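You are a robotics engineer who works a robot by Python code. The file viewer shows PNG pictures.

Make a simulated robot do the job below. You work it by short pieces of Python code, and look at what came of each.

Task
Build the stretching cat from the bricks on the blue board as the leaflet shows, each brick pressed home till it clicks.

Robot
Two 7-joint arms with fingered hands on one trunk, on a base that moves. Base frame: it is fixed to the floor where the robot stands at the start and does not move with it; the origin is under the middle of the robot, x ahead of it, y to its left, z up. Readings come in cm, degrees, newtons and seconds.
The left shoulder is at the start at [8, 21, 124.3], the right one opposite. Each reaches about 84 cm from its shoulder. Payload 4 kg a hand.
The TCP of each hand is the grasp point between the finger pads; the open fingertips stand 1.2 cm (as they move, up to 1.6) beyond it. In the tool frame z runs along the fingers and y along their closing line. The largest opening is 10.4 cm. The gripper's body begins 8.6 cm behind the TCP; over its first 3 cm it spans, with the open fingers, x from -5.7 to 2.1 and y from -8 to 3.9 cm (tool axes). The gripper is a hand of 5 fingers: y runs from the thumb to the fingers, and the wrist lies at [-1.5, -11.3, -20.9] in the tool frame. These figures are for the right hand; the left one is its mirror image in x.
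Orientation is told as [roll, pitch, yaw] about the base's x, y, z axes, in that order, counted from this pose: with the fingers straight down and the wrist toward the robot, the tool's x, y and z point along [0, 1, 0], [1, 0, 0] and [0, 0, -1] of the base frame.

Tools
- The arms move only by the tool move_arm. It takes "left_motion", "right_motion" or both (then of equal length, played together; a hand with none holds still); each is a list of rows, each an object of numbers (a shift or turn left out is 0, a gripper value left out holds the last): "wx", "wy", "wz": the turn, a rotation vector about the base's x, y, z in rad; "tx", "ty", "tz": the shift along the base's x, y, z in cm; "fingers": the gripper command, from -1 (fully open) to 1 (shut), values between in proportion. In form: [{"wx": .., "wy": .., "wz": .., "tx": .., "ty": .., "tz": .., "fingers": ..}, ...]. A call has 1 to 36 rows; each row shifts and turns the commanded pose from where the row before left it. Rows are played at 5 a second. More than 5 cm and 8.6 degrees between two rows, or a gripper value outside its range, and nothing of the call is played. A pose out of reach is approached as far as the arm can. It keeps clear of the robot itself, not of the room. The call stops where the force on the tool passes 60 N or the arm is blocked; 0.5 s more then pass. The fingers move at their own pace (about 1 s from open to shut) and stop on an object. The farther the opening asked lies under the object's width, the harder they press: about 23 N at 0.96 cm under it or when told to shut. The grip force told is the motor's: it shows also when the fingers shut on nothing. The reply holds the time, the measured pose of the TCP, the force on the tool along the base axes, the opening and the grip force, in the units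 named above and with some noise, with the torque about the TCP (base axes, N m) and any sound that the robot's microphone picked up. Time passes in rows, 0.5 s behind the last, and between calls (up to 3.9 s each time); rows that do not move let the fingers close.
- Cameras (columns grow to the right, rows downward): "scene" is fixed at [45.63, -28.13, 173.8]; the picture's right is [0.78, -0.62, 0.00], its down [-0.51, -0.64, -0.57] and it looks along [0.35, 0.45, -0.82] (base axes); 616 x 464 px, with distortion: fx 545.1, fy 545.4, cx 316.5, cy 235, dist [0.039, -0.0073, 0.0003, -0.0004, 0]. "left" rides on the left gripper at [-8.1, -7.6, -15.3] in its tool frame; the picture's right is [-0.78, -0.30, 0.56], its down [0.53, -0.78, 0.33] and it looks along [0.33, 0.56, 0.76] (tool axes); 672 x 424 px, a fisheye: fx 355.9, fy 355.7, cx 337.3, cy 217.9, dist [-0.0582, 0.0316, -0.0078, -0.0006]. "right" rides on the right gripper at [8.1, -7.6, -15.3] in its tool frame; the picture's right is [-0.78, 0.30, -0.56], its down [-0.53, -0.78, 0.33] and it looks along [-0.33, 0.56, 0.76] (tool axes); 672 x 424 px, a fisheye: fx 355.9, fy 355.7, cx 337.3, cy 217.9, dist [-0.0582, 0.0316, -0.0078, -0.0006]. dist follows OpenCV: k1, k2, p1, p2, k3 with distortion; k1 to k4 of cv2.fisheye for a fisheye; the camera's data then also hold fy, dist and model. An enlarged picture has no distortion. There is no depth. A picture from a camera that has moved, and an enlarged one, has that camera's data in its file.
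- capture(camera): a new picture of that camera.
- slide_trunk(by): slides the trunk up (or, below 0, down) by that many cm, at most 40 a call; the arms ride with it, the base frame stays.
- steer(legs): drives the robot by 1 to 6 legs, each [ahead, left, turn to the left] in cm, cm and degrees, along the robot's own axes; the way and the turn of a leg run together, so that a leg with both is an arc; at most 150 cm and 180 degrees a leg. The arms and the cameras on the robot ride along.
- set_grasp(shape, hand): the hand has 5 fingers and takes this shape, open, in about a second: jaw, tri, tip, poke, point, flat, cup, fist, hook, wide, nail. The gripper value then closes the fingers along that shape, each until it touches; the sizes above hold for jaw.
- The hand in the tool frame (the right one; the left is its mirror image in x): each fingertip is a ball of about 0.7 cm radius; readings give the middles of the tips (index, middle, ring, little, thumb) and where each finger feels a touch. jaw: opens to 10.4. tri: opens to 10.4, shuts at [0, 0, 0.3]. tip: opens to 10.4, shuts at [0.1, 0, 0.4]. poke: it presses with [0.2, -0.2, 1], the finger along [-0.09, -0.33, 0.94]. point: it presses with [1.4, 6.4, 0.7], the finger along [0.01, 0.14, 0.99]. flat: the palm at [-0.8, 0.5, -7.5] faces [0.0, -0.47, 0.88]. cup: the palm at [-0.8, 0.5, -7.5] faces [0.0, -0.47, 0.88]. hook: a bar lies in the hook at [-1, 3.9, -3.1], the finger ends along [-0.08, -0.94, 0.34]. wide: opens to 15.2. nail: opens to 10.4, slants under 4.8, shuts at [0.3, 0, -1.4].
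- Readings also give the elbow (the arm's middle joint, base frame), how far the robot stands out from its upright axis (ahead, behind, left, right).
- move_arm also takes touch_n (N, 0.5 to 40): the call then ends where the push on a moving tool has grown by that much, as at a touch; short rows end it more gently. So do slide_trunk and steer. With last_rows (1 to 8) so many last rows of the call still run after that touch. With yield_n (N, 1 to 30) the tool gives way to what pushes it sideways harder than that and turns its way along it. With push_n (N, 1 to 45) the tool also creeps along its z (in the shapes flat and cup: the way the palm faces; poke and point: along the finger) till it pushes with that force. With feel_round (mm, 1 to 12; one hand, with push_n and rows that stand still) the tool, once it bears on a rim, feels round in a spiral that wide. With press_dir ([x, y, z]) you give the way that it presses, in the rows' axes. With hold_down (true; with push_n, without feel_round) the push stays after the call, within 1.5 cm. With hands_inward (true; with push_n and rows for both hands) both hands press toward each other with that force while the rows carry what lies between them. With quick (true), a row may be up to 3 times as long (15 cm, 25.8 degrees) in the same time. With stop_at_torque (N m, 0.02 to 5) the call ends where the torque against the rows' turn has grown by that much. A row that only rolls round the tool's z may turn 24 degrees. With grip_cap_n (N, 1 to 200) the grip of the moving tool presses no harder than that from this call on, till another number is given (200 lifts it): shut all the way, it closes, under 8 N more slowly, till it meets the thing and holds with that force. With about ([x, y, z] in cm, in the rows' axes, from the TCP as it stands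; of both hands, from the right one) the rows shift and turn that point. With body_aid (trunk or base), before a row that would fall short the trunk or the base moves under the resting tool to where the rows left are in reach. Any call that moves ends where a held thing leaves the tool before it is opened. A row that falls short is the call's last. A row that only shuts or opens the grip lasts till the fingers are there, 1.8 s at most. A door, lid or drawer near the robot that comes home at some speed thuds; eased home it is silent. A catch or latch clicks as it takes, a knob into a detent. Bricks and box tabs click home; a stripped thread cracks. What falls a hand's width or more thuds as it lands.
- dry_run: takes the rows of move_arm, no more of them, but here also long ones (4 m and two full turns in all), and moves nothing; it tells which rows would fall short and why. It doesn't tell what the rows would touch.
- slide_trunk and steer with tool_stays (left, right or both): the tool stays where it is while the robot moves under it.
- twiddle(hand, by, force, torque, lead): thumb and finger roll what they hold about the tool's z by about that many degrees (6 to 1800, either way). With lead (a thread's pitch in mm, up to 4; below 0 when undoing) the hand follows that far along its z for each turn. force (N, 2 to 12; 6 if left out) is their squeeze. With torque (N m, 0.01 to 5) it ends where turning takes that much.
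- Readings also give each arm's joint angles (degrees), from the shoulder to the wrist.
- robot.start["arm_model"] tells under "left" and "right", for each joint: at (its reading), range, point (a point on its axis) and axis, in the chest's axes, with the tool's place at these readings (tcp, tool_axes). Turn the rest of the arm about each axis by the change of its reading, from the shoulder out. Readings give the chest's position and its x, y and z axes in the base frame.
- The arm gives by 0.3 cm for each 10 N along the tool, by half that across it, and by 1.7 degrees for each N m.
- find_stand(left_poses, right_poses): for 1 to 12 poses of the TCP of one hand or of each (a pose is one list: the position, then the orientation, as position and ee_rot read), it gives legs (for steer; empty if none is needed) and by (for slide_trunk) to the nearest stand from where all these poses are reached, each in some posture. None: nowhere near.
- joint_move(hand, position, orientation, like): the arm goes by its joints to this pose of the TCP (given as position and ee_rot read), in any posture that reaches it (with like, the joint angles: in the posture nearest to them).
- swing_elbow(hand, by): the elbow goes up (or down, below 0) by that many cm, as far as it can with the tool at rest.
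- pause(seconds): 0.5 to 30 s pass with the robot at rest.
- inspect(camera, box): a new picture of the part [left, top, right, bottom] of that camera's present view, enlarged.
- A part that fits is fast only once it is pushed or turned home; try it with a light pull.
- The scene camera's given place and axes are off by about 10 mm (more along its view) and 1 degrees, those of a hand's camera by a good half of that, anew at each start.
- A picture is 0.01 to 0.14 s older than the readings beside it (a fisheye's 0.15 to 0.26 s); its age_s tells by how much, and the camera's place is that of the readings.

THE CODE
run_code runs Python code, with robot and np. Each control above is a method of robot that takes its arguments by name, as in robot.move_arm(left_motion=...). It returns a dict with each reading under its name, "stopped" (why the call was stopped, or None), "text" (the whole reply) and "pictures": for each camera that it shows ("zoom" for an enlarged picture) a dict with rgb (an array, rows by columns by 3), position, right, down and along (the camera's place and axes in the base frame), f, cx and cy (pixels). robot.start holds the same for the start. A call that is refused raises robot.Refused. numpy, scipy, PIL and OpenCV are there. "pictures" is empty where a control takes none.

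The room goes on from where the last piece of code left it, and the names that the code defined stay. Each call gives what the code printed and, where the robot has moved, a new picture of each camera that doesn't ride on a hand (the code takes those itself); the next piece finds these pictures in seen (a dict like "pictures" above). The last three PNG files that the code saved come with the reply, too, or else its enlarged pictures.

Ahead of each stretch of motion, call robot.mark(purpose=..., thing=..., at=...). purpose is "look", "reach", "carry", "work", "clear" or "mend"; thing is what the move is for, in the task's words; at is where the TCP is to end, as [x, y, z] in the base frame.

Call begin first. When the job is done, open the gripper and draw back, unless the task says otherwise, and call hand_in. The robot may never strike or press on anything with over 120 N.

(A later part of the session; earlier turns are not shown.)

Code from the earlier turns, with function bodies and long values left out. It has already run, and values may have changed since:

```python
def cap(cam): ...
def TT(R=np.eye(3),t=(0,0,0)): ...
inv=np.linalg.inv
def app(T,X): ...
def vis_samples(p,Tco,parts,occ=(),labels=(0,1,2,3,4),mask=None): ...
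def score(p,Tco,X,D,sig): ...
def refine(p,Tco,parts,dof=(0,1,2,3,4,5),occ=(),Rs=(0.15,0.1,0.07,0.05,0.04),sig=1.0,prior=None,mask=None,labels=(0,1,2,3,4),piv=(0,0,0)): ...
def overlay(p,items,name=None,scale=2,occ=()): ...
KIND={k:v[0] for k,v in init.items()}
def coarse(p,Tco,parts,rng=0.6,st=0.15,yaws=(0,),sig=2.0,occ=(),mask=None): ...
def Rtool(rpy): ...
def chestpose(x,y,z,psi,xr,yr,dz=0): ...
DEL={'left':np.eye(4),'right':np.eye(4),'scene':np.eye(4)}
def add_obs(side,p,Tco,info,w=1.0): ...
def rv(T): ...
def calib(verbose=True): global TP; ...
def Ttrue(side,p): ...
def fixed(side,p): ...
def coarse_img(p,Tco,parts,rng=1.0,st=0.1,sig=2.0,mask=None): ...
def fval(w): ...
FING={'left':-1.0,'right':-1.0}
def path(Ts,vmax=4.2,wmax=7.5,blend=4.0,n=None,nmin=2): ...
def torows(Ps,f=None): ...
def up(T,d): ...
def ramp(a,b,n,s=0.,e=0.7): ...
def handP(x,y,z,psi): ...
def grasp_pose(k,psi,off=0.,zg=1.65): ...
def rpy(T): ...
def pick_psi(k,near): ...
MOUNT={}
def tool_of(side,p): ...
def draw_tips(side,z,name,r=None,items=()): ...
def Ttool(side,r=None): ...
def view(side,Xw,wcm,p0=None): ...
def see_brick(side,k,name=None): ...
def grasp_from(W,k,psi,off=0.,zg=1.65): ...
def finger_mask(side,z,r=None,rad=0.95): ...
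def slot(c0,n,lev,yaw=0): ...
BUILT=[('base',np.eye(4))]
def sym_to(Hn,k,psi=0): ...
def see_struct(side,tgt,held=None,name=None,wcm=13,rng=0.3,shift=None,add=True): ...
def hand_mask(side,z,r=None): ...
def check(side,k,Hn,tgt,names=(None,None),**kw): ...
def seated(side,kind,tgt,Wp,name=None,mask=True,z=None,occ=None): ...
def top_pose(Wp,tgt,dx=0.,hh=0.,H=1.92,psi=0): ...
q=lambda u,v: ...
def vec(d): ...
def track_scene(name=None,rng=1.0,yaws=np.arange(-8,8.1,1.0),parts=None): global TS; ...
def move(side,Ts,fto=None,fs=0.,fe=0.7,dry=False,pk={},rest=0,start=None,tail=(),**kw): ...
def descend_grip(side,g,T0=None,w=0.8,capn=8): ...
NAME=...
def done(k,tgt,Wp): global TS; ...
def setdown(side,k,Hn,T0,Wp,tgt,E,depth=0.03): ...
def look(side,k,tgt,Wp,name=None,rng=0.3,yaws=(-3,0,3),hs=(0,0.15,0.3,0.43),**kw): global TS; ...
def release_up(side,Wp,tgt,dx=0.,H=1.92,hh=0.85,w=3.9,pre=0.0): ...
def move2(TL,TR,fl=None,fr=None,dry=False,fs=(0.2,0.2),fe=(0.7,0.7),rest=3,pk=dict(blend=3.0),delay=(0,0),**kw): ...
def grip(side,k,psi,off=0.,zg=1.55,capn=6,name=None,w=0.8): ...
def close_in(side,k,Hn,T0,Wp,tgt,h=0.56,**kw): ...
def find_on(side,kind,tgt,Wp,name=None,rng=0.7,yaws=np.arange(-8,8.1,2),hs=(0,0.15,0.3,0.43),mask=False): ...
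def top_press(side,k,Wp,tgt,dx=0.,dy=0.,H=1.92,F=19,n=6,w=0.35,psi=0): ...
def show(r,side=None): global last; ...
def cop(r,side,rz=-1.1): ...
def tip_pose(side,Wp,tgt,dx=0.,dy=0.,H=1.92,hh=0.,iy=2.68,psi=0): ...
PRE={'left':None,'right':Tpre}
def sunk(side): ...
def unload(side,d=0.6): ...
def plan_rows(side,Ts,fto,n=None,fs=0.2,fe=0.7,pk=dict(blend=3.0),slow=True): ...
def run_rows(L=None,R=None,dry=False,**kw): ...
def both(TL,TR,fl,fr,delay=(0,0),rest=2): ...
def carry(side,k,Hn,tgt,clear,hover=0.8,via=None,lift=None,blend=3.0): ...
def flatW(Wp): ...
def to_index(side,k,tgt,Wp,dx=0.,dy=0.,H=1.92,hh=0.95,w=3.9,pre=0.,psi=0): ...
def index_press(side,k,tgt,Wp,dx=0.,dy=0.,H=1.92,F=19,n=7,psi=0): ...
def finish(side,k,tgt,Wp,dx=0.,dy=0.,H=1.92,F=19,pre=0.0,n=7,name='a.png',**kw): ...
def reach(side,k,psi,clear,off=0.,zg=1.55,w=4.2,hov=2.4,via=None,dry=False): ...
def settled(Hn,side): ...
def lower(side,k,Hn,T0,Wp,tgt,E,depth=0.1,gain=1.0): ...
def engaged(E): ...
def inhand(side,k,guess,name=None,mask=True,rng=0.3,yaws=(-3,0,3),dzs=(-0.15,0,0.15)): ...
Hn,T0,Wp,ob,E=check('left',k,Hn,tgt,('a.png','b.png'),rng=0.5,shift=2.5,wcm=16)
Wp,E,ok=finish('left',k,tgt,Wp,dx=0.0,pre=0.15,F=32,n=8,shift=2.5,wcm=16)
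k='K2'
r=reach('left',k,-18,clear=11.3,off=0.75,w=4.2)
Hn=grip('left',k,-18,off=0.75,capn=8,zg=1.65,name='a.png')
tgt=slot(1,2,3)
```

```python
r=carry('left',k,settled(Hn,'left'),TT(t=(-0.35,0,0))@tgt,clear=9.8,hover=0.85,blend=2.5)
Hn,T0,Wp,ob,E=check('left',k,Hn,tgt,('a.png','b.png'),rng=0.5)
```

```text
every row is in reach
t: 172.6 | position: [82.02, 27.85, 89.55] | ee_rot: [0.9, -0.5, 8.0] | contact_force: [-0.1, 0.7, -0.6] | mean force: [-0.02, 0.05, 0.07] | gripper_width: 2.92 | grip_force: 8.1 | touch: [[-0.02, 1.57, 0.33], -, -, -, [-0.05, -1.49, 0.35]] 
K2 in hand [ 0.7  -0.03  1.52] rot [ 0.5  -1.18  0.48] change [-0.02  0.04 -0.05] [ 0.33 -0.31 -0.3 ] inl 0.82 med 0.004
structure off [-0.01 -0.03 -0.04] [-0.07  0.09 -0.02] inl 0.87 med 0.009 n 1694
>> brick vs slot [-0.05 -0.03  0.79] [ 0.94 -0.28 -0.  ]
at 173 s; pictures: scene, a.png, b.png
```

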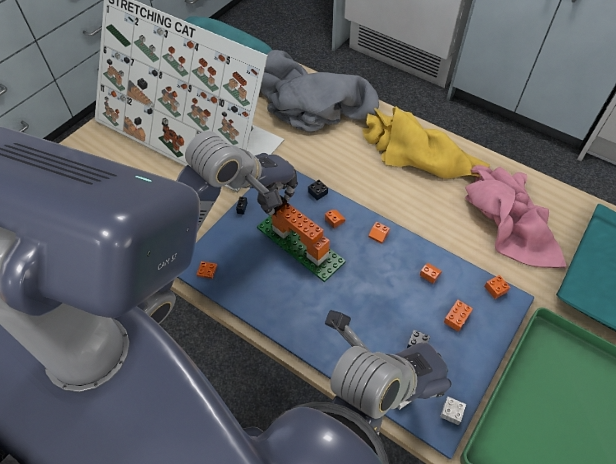

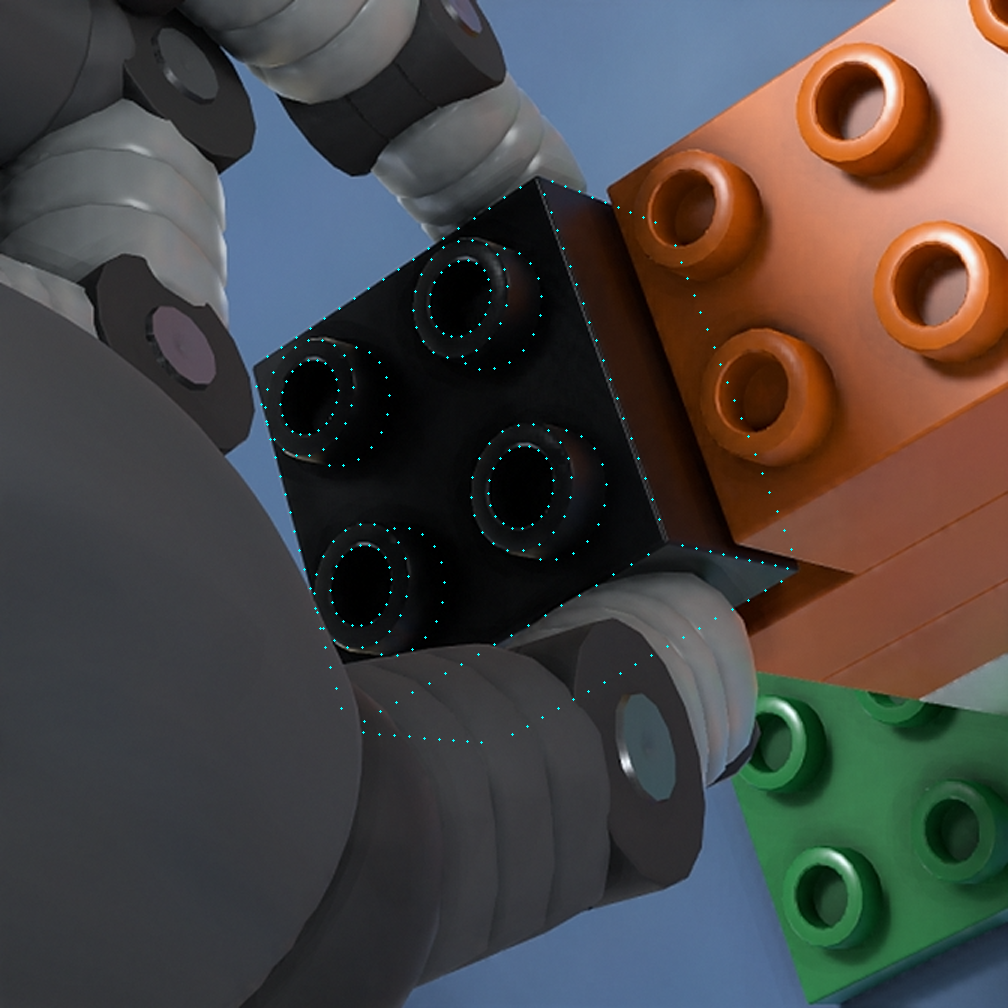

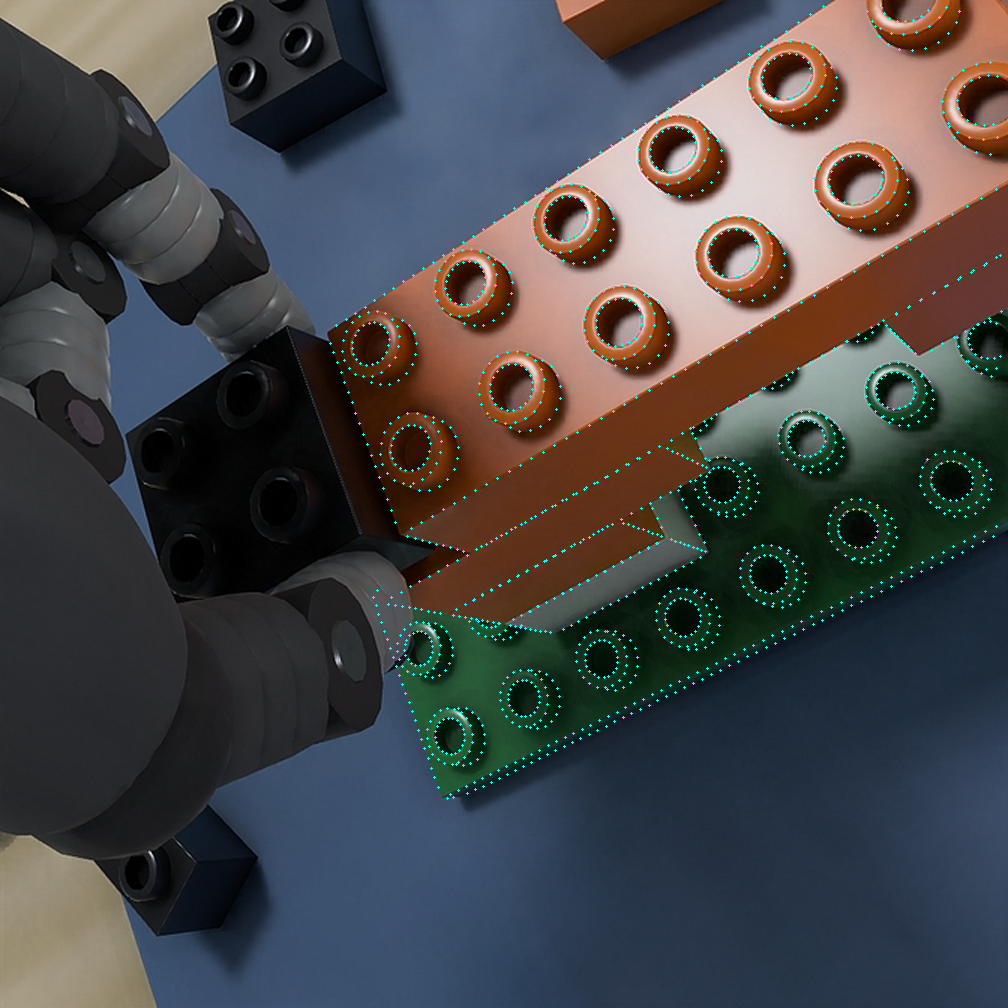

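```python
r=lower('left',k,Hn,T0,Wp,tgt,E,depth=-0.05)
Wp,E=look('left',k,tgt,Wp,'a.png')
```

```text
t: 173.5 | position: [81.97, 27.88, 89.01] | ee_rot: [0.9, -0.6, 8.0] | contact_force: [-1.2, 0.0, 3.6] | gripper_width: 2.97 | grip_force: 8.2 | touch: [[-0.06, 1.49, 0.27], -, -, -, [0.0, -1.58, 0.28]] 
structure off [-0.02  0.1  -0.12] [ 0.05 -0.02  0.08] inl 0.86 med 0.009 n 1673
>> brick on slot [-0.03  0.02  0.27] [ 0.84 -1.37 -0.11] inl 0.90 med 0.004 [3.21 3.21 3.21 3.21]
   brick in tool [ 0.69 -0.02  1.51]
at 174 s; pictures: scene, a.png
```

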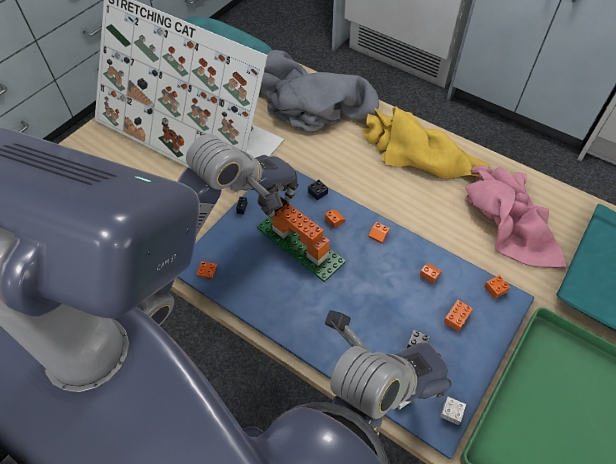

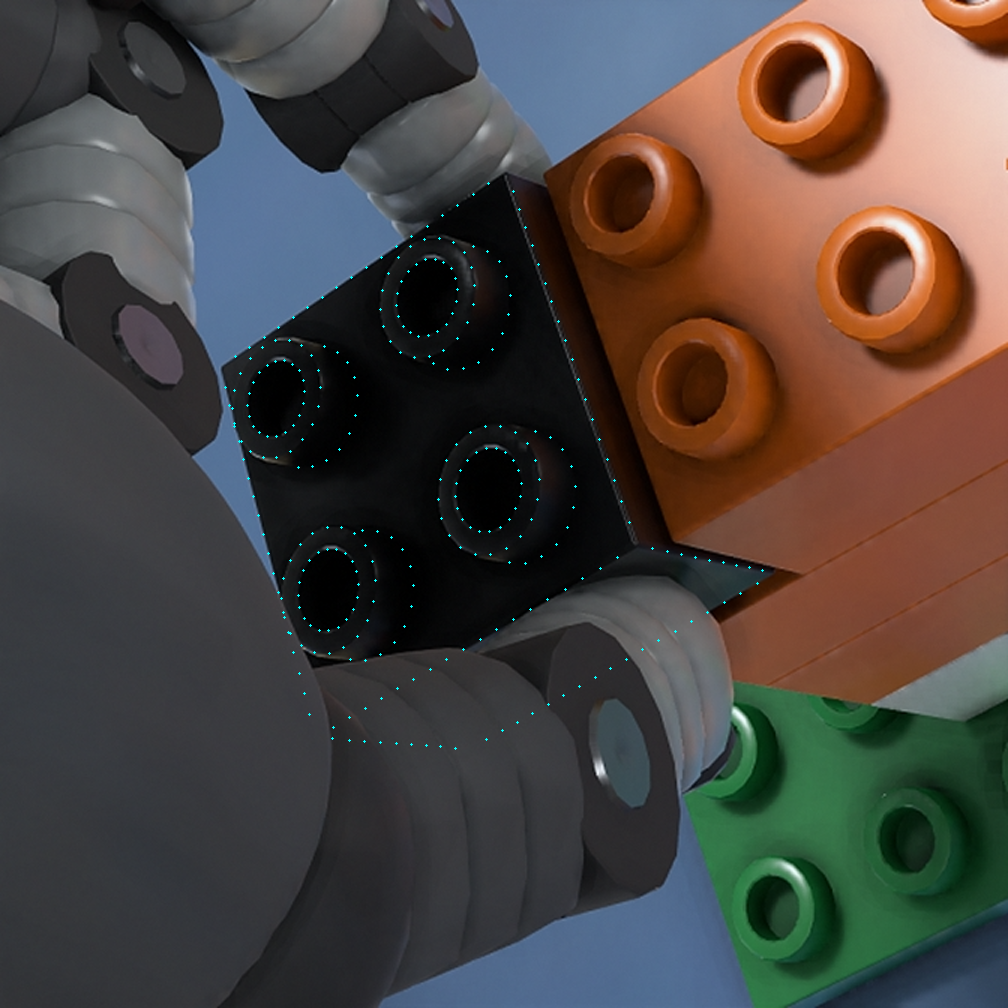

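```python
r=show(robot.move_arm(left_motion=[{'tz':-0.25},{'tz':-0.25},{}]),'left')
Wp,E=look('left',k,tgt,Wp,'a.png',hs=(-0.15,0,0.15,0.3))
```

```text
t: 174.2 | position: [82.1, 27.92, 88.75] | ee_rot: [0.9, -0.7, 8.1] | contact_force: [-0.4, 1.2, 6.7] | gripper_width: 3.06 | grip_force: 8.7 | touch: [[-0.17, 1.57, 0.26], -, -, -, [-0.04, -1.62, 0.39]] | heard: click 
structure off [ 0.02  0.05 -0.04] [0.03 0.02 0.11] inl 0.87 med 0.009 n 1657
>> brick on slot [-0.01  0.02 -0.01] [ 0.39 -0.05 -0.3 ] inl 0.87 med 0.004 [3.13 3.13 3.13 3.14]
   brick in tool [ 0.72 -0.08  1.42]
at 174 s; pictures: scene, a.png
```

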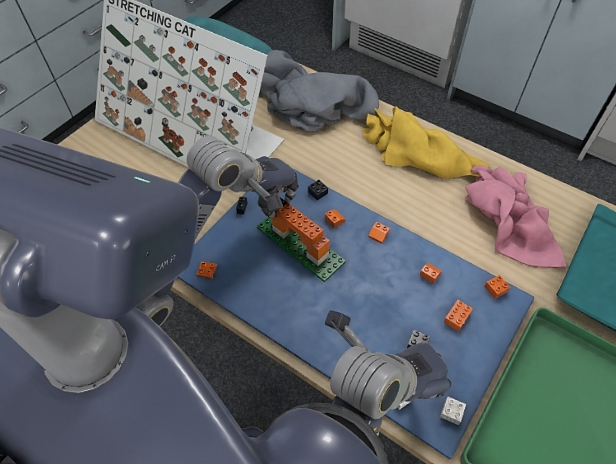

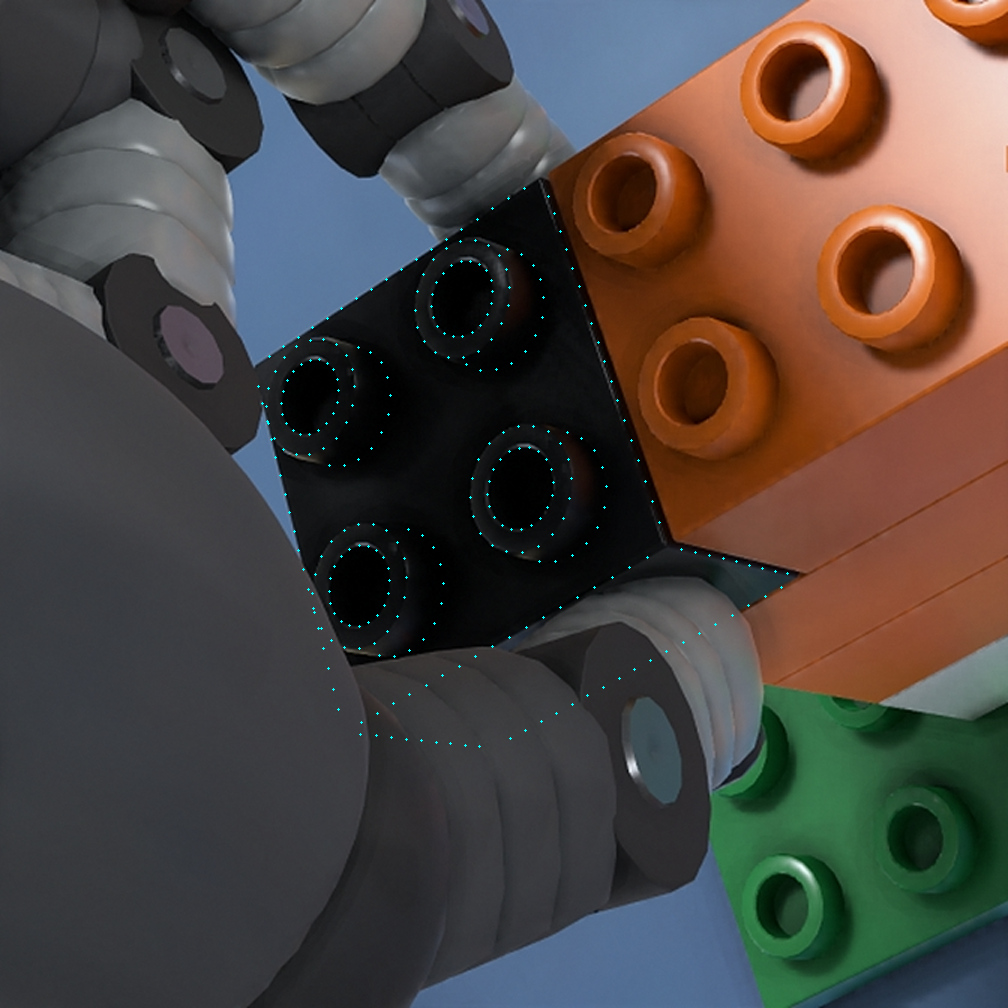

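```python
done(k,tgt,Wp);PRE['left']=None
def both_after_release(rel,TL,TR,fl,fr,delay=(0,0),w=4.0):
    FING[rel]=fval(w);La,Ra=both(TL,TR,fl,fr,delay=delay)
    o={'fingers':fval(w)}
    return ([o]+La,[{}]+Ra) if rel=='left' else ([{}]+La,[o]+Ra)
k='W3';g=grasp_pose(k,pick_psi(k,-21),off=-0.75,zg=1.6)
TL=[up(Ttool('left'),3.2),handP(-27,-12,11,-30)];TR=[up(g,2.4)]
La,Ra=both_after_release('left',TL,TR,fval(4.2),fval(4.2));print(len(La))
if run_rows(La,Ra,dry=True):
    robot.mark(purpose='clear',thing=NAME['K2'],at=list(TL[-1][:3,3]))
    r=run_rows(La[:1],None)
    robot.mark(purpose='reach',thing=NAME[k],at=list(g[:3,3]))
    r=run_rows(La[1:],Ra[1:])
    z=track_scene('a.png')
```

```text
13
every row is in reach
t: 177.0 | position: [82.18, 27.96, 88.87] | ee_rot: [0.9, -0.7, 8.1] | contact_force: [-0.4, -0.3, -0.3] | mean force: [-0.34, -0.15, 0.65] | gripper_width: 4.04 | grip_force: 0.1 
t: 180.2 | left_position: [65.47, 45.62, 91.89] | left_ee_rot: [-0.1, -0.4, -14.9] | left_contact_force: [0.5, -0.8, -0.6] | left_mean force: [0.03, 0.05, -0.12] | left_gripper_width: 4.19 | left_grip_force: 0.0 | right_position: [77.11, -12.5, 85.02] | right_ee_rot: [-0.3, 0.0, -5.8] | right_contact_force: [-0.3, 0.3, -0.2] | right_mean force: [-0.1, 0.05, -0.22] | right_gripper_width: 4.37 | right_grip_force: 0.2 
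plate moved [-0.06 -0.05] -0.2 | from start [-0.05 -1.27] -6.9 inl 0.89
at 180 s; pictures: scene, a.png
```

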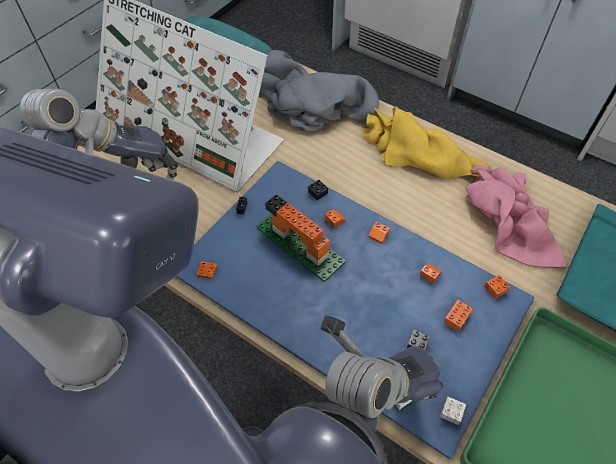

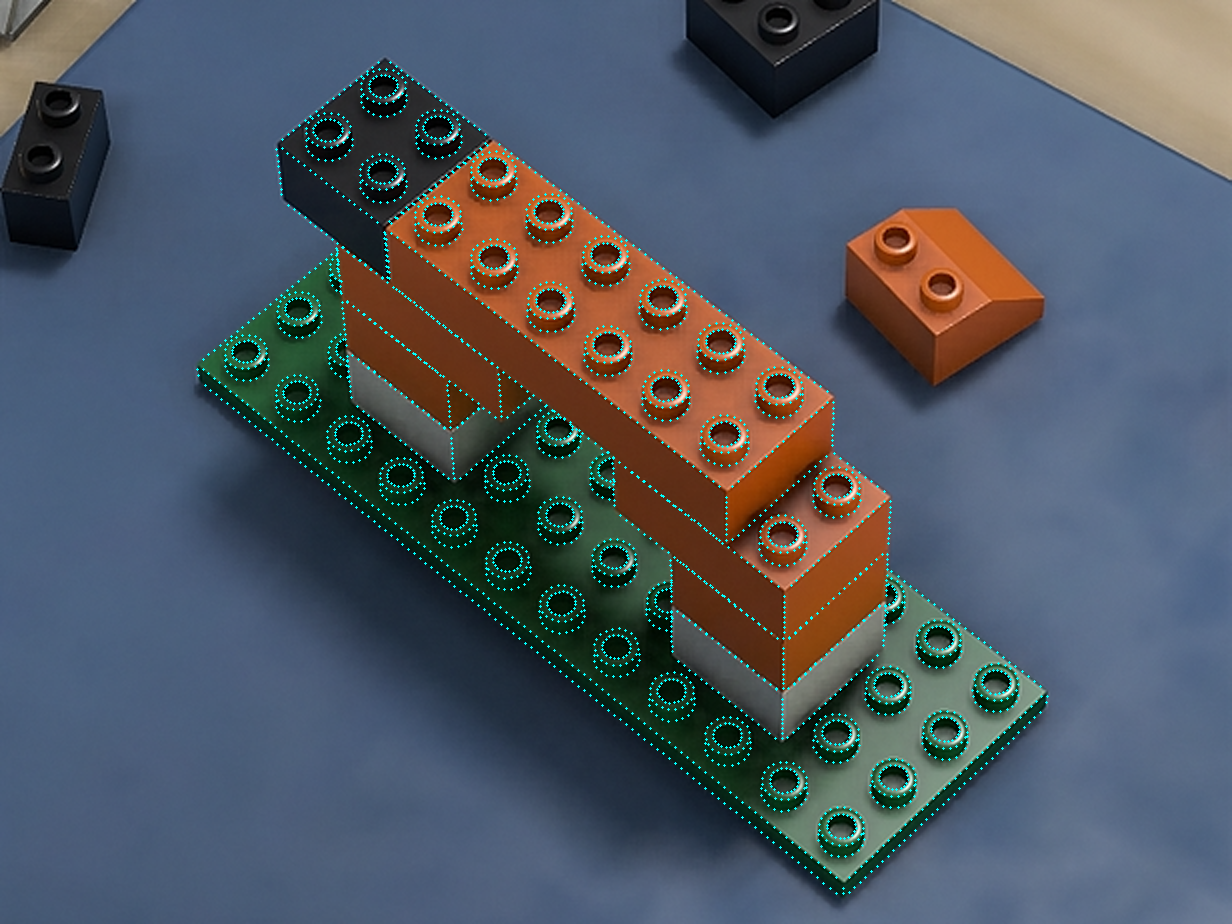

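```python
PRE['right']=None
Hn=grip('right',k,-21,off=-0.75,capn=8,zg=1.65);tgt=slot(9,2,3)
assert abs(Hn[2,3]-1.55)<0.35 and abs(Hn[0,3]+0.75)<0.35
r=carry('right',k,settled(Hn,'right'),TT(t=(0.55,0,0))@tgt,clear=8.6,hover=0.85,blend=2.5)
Hn,T0,Wp,ob,E=check('right',k,Hn,tgt,('a.png','b.png'),rng=0.5)
```

```text
W3 off [ 0.07  0.14 -0.01] yaw 0.1 inl 0.88 med 0.005
t: 182.5 | position: [77.37, -12.45, 82.36] | ee_rot: [0.1, -0.3, -6.3] | contact_force: [0.7, 0.0, -0.2] | mean force: [-0.27, 0.22, -0.02] | gripper_width: 2.82 | grip_force: 7.4 | touch: [[0.03, 1.57, 0.33], -, -, -, [-0.02, -1.65, 0.32]] 
W3 in hand [-0.76 -0.02  1.43] rot [-0.52  1.06 89.4 ] change [ 0.12 -0.07  0.15] [ 0.43  0.64 -1.05] inl 0.84 med 0.006
every row is in reach
t: 186.0 | position: [83.58, 16.14, 89.65] | ee_rot: [-0.5, -0.1, 9.2] | contact_force: [0.7, 0.7, -0.1] | mean force: [-0.17, -0.2, -0.18] | gripper_width: 2.87 | grip_force: 7.9 | touch: [[-0.01, 1.58, 0.36], -, -, -, [0.02, -1.62, 0.32]] 
W3 in hand [-0.78 -0.06  1.37] rot [-1.81  0.2  -0.26] change [ 0.02 -0.04  0.06] [-0.8  -0.15  0.33] inl 0.87 med 0.006
structure off [-0.05  0.13  0.  ] [-0.18 -0.    0.01] inl 0.73 med 0.011 n 1748
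>> brick vs slot [ 0.62 -0.31  0.9 ] [-1.53 -0.3   0.46]
at 186 s; pictures: scene, a.png, b.png
```

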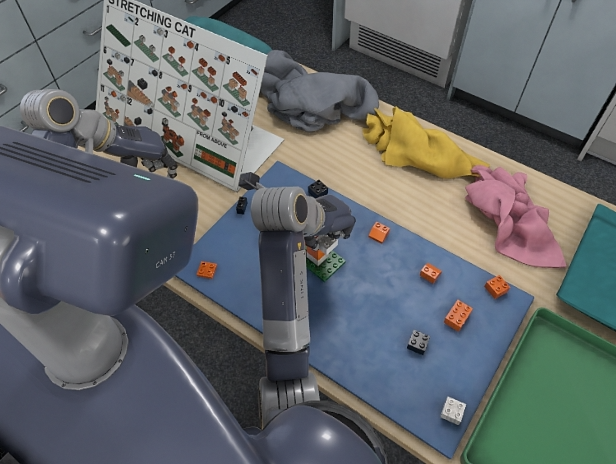

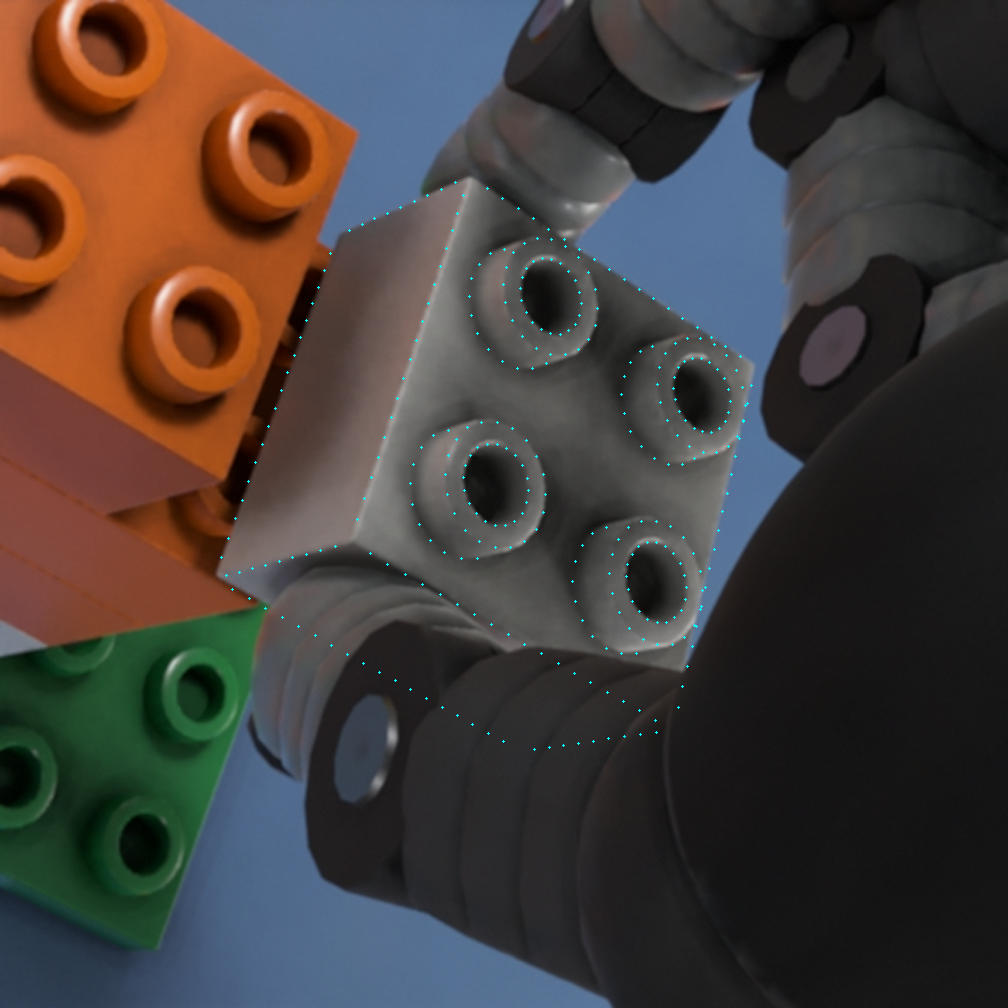

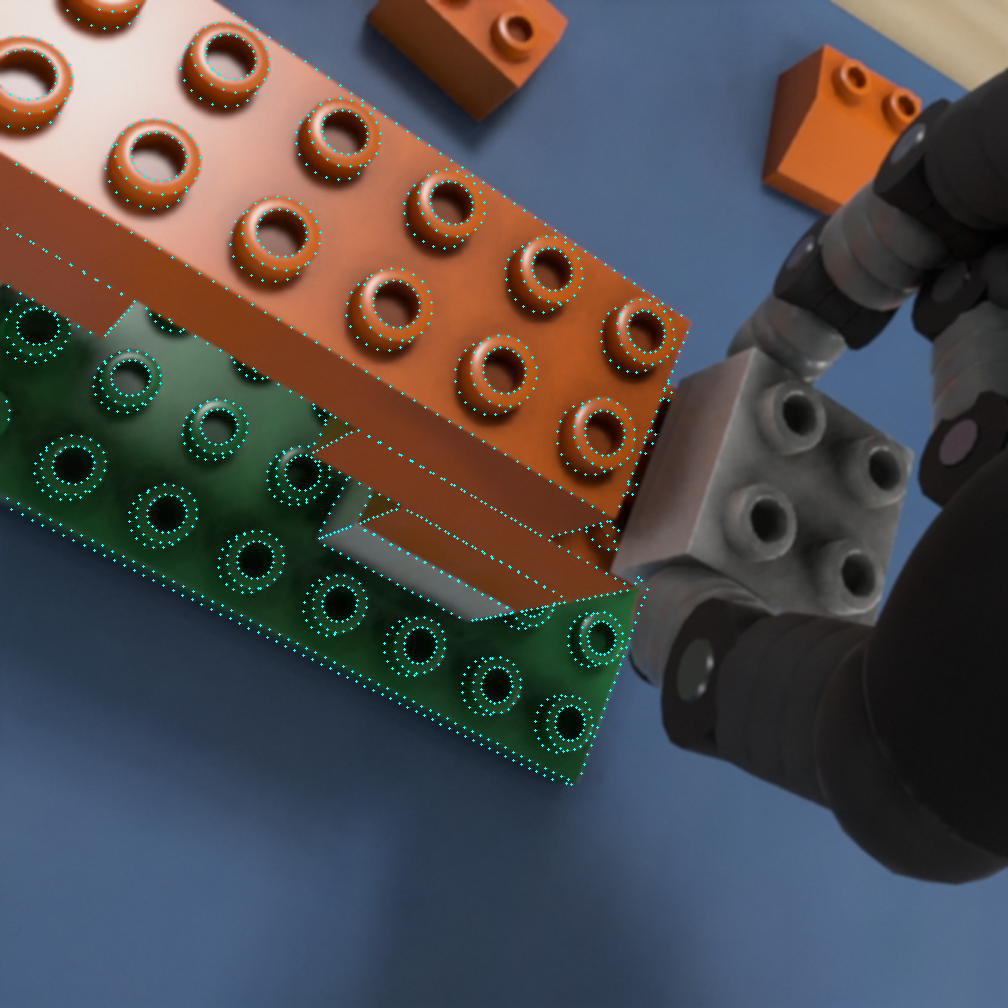

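```python
def close_in(side,k,Hn,T0,Wp,tgt,h=0.58,sx=0.0,**kw):
    seat=Wp@TT(t=(sx,0,0))@tgt@inv(Hn);robot.mark(purpose='carry',thing=NAME[k],at=list(seat[:3,3]))
    show(robot.move_arm(**{side+'_motion':torows(path([T0,up(seat,h)],n=2))+[{}]}),side)
    return check(side,k,Hn,tgt,**kw)
Hn,T0,Wp,ob,E=close_in('right',k,Hn,T0,Wp,tgt,sx=0.05,names=('a.png',None))
```

```text
t: 187.0 | position: [83.66, 16.78, 89.54] | ee_rot: [0.1, -1.7, 8.8] | contact_force: [0.0, -0.1, 0.1] | gripper_width: 2.87 | grip_force: 7.9 | touch: [[-0.06, 1.7, 0.35], -, -, -, [0.03, -1.59, 0.3]] 
W3 in hand [-0.72 -0.1   1.3 ] rot [-1.87  0.56 -0.24] change [-0.06 -0.04  0.07] [-0.06  0.36  0.03] inl 0.76 med 0.007
structure off [-0.19  0.13  0.23] [-0.05  0.13  0.02] inl 0.74 med 0.012 n 1672
>> brick vs slot [ 0.06 -0.06  0.73] [-0.01  0.49  0.09]
at 187 s; pictures: scene, a.png
```

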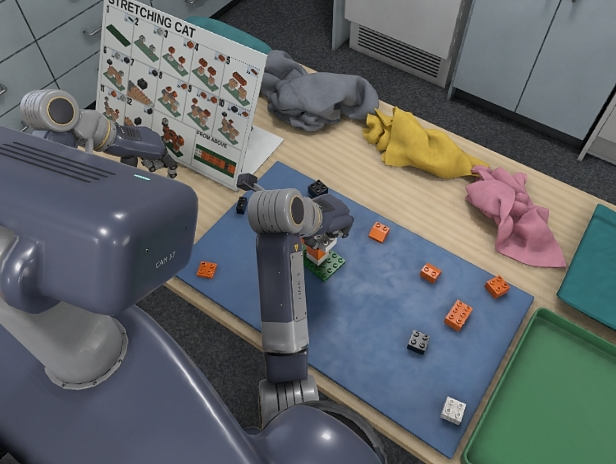

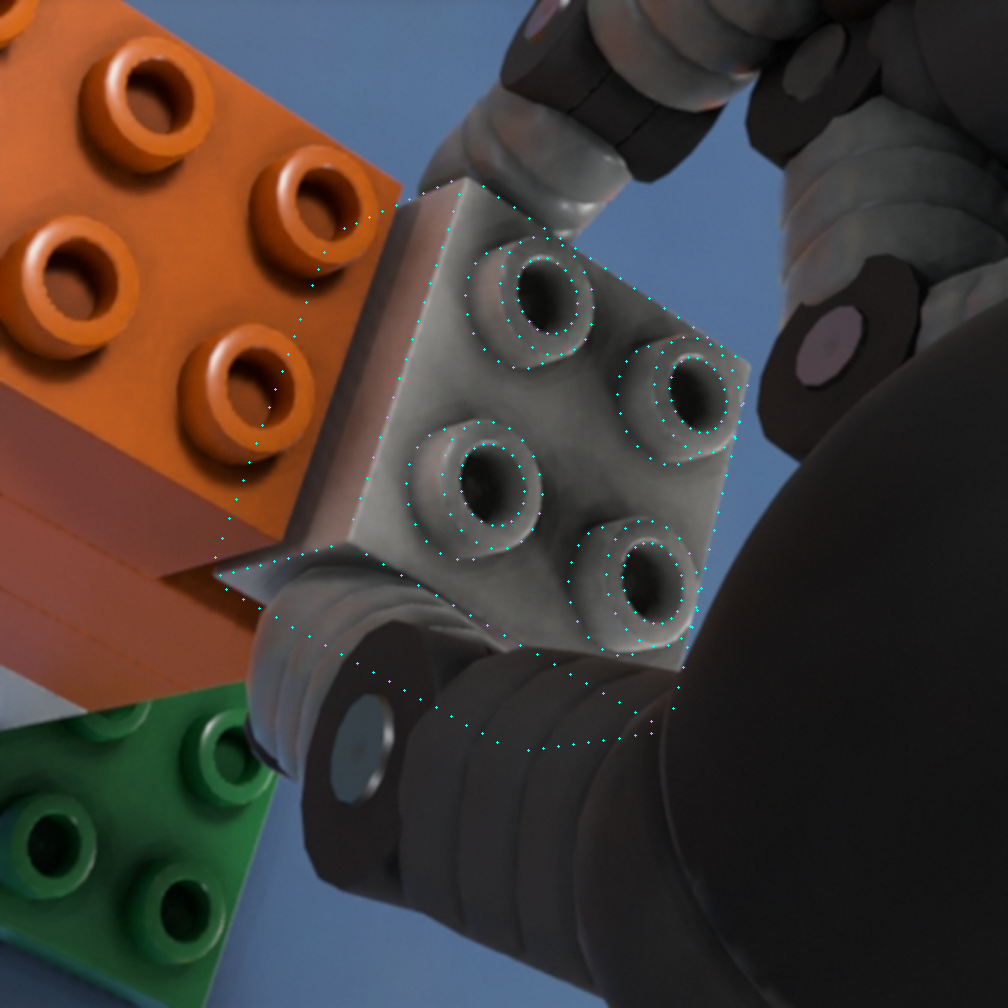

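```python
def inhand(side,k,guess,name=None,mask=True,rng=0.3,yaws=(-3,0,3),dzs=(-0.15,0,0.15),Wp=None):
    p0=cap(side);z=view(side,app(tool_of(side,p0)@guess,[0,0,1]),7.5 if KIND[k]!='26' else 12,p0);parts=[(KIND[k],np.eye(4))]
    m=hand_mask(side,z) if mask else None;M=MOUNT[side]@DEL[side];T=inv(M)@guess;out=[]
    oc=[] if Wp is None else [(kk,inv(tool_of(side,z)@guess)@Wp@TT_) for kk,TT_ in BUILT]
    if KIND[k]=='26': yaws=(-2,-1,0,1,2)
    for dz in dzs:
        a=coarse(z,T@TT(t=(0,0,dz)),parts,rng=rng,st=0.05,sig=2.5,yaws=yaws,mask=m,occ=oc)
        T1,info=refine(z,a[0],parts,Rs=(0.15,0.12,0.1,0.08,0.06,0.04,0.03),prior=[.3,.3,.3,5,5,5],mask=m,piv=(0,0,1.5),sig=1.0 if side=='left' else 1.3,occ=oc)
        X,D,L,_=vis_samples(z,T1,parts,oc,mask=m);out.append((score(z,T1,X,D,1.2),T1,info))
    s,T,info=max(out,key=lambda o:o[0]);Hn=M@T
    E=inv(guess)@Hn;print(k,'in hand',Hn[:3,3],'rot',rv(inv(TT(Rtool([0,0,90]).T))@Hn),'change',E[:3,3],rv(E),'inl %.2f med %.3f'%(info['inl'],info['med']))
    if name: overlay(z,[(T,parts)],name,1.5,occ=oc)
    return Hn,tool_of(side,z),info
def check(side,k,Hn,tgt,names=(None,None),**kw):
    Wp,z,T,info=see_struct(side,tgt,(KIND[k],Hn),names[1],**kw)
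    Hn,T0,_=inhand(side,k,Hn,names[0],rng=0.25,Wp=Wp)
    E=inv(Wp@tgt)@T0@Hn;print('>> brick vs slot',E[:3,3],rv(E));return Hn,T0,Wp,(z,T,info),E
Hn,T0,Wp,ob,E=check('right',k,Hn,tgt)
r=lower('right',k,Hn,T0,Wp,tgt,E,depth=0.0)
Wp,E=look('right',k,tgt,Wp,'a.png')
```

```text
structure off [-0.19  0.13  0.23] [-0.05  0.13  0.01] inl 0.74 med 0.011 n 1672
W3 in hand [-0.73 -0.1   1.31] rot [-1.81  0.62 -0.27] change [ 0.01  0.01 -0.01] [ 0.06  0.06 -0.02] inl 0.82 med 0.006
>> brick vs slot [ 0.06 -0.05  0.71] [0.04 0.55 0.07]
t: 188.2 | position: [83.68, 16.76, 88.81] | ee_rot: [0.2, -1.7, 8.8] | contact_force: [-1.8, -0.6, 4.5] | gripper_width: 2.94 | grip_force: 8.2 | touch: [[-0.11, 1.56, 0.37], -, -, -, [0.02, -1.59, 0.3]] 
structure off [ 0.05  0.12 -0.01] [-0.18 -0.04  0.1 ] inl 0.74 med 0.012 n 1666
>> brick on slot [-0.04 -0.06  0.25] [-0.6   1.75 -0.32] inl 0.82 med 0.006 [3.01 3.02 3.02 3.02]
   brick in tool [-0.75 -0.09  1.3 ]
at 188 s; pictures: scene, a.png
```

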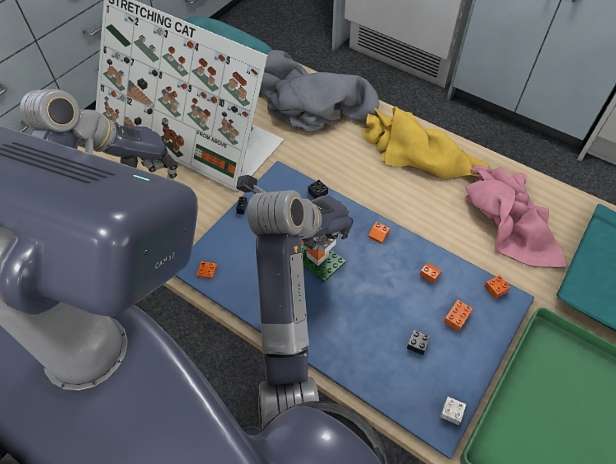

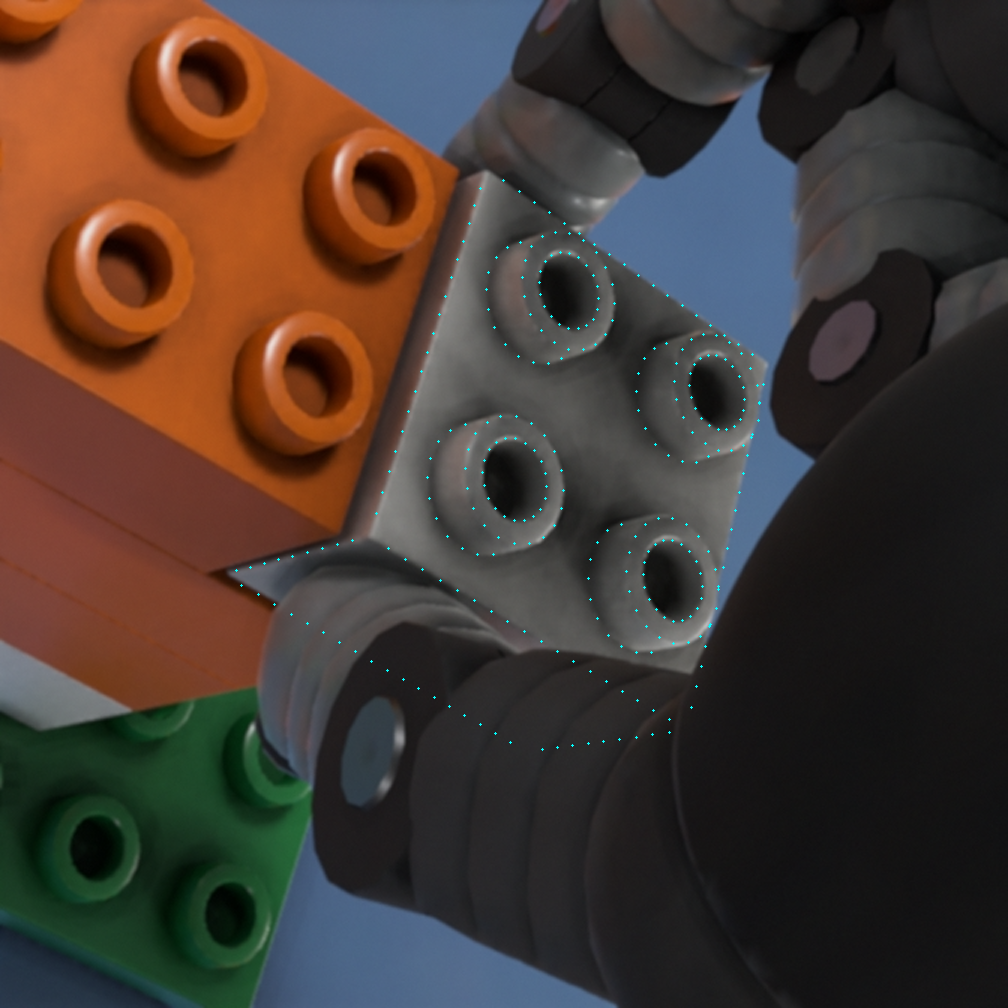

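```python
r=show(robot.move_arm(right_motion=[{'tz':-0.2},{'tz':-0.2},{}]),'right')
Wp,E=look('right',k,tgt,Wp,'a.png',hs=(-0.15,0,0.15,0.3))
```

```text
t: 188.8 | position: [83.77, 16.9, 88.76] | ee_rot: [0.2, -1.8, 8.8] | contact_force: [-0.7, -1.0, 6.5] | gripper_width: 2.98 | grip_force: 7.9 | touch: [[-0.19, 1.49, 0.3], -, -, -, [-0.02, -1.57, 0.22]] | heard: click 
structure off [ 0.01 -0.07  0.05] [-0.11 -0.02 -0.05] inl 0.75 med 0.012 n 1655
>> brick on slot [-0.02 -0.04  0.06] [-0.37 -0.11 -0.31] inl 0.84 med 0.006 [3.23 3.23 3.23 3.23]
   brick in tool [-0.81 -0.1   1.26]
at 189 s; pictures: scene, a.png
```

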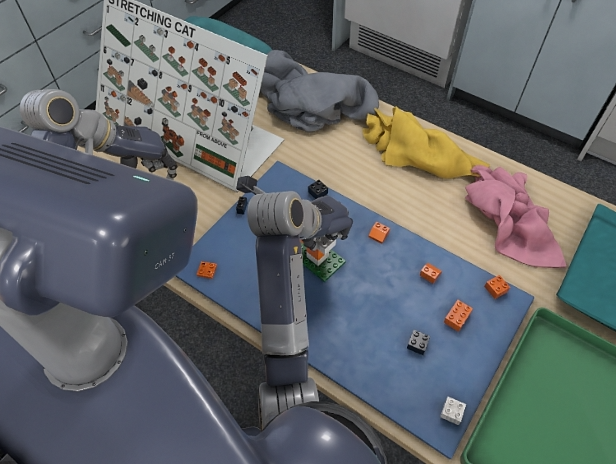

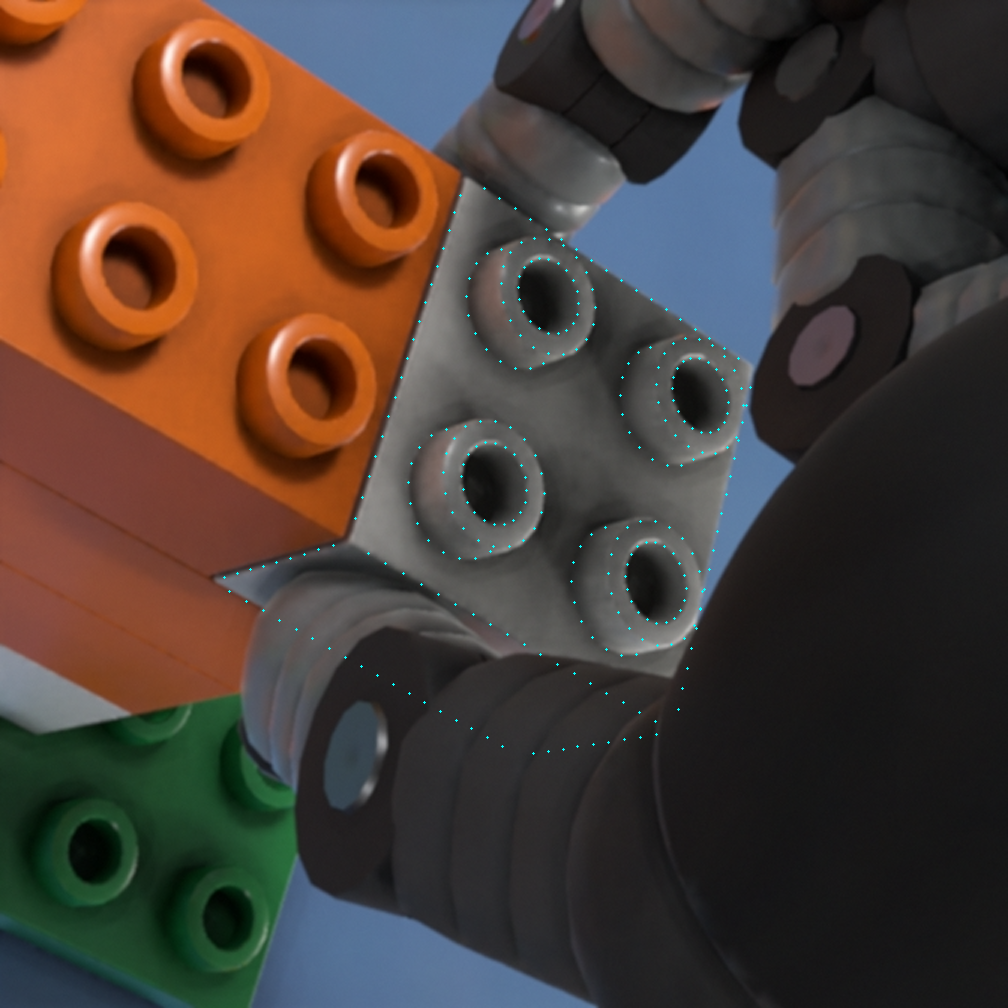

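```python
done(k,tgt,Wp)
def let_go(side,k,w=4.0):
    robot.mark(purpose='clear',thing=NAME[k],at=list(Ttool(side)[:3,3]+[0,0,3]))
    return run_rows(**{'L' if side=='left' else 'R':[{'fingers':fval(w)}]})
let_go('right',k)
k='K3';r=reach('right',k,11,clear=11.3,w=4.2)
assert r and not r['stopped']
Hn=grip('right',k,11,capn=6,zg=1.65);tgt=slot(5,2,4)
assert abs(Hn[2,3]-1.55)<0.35 and abs(Hn[0,3])<0.45
r=carry('right',k,settled(Hn,'right'),tgt,clear=10.4,hover=0.85)
Hn,T0,Wp,ob,E=check('right',k,Hn,tgt,('a.png','b.png'),rng=0.5)
```

```text
t: 191.2 | position: [83.84, 16.86, 88.76] | ee_rot: [0.2, -1.8, 8.8] | contact_force: [0.1, 0.3, 0.4] | mean force: [0.08, -0.32, 0.33] | gripper_width: 3.97 | grip_force: 0.1 
every row is in reach
t: 193.9 | position: [86.23, -8.34, 84.33] | ee_rot: [0.1, 0.5, 26.4] | contact_force: [0.0, 0.7, 1.1] | mean force: [-0.17, 0.16, 0.32] | gripper_width: 4.2 | grip_force: 0.0 
K3 off [ 0.02  0.06 -0.01] yaw 0.3 inl 0.94 med 0.006
t: 195.9 | position: [86.12, -8.25, 82.41] | ee_rot: [-0.2, -0.1, 26.9] | contact_force: [0.7, -0.1, 0.7] | mean force: [-0.05, -0.31, 0.35] | gripper_width: 2.75 | grip_force: 6.0 | touch: [[0.07, 1.58, 0.38], -, -, -, [0.05, -1.64, 0.26]] 
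K3 in hand [-0.02 -0.05  1.52] rot [1.05 0.27 0.23] change [-0.06 -0.16  0.07] [1.18 0.1  0.1 ] inl 0.90 med 0.006
every row is in reach
t: 199.5 | position: [82.97, 22.32, 91.82] | ee_rot: [-0.1, -0.5, 8.4] | contact_force: [-0.8, -0.6, -0.3] | mean force: [0.14, -0.41, 0.28] | gripper_width: 2.72 | grip_force: 6.1 | touch: [[-0.04, 1.5, 0.33], -, -, -, [0.02, -1.68, 0.27]] 
structure off [-0.13  0.16  0.02] [-0.18 -0.06  0.16] inl 0.69 med 0.015 n 2138
K3 in hand [-0.05 -0.04  1.5 ] rot [0.45 0.   0.62] change [0.03 0.01 0.02] [-0.6  -0.27  0.39] inl 0.88 med 0.006
>> brick vs slot [ 0.09 -0.1   0.96] [ 1.08 -0.02  0.41]
at 200 s; pictures: scene, b.png, a.png
```

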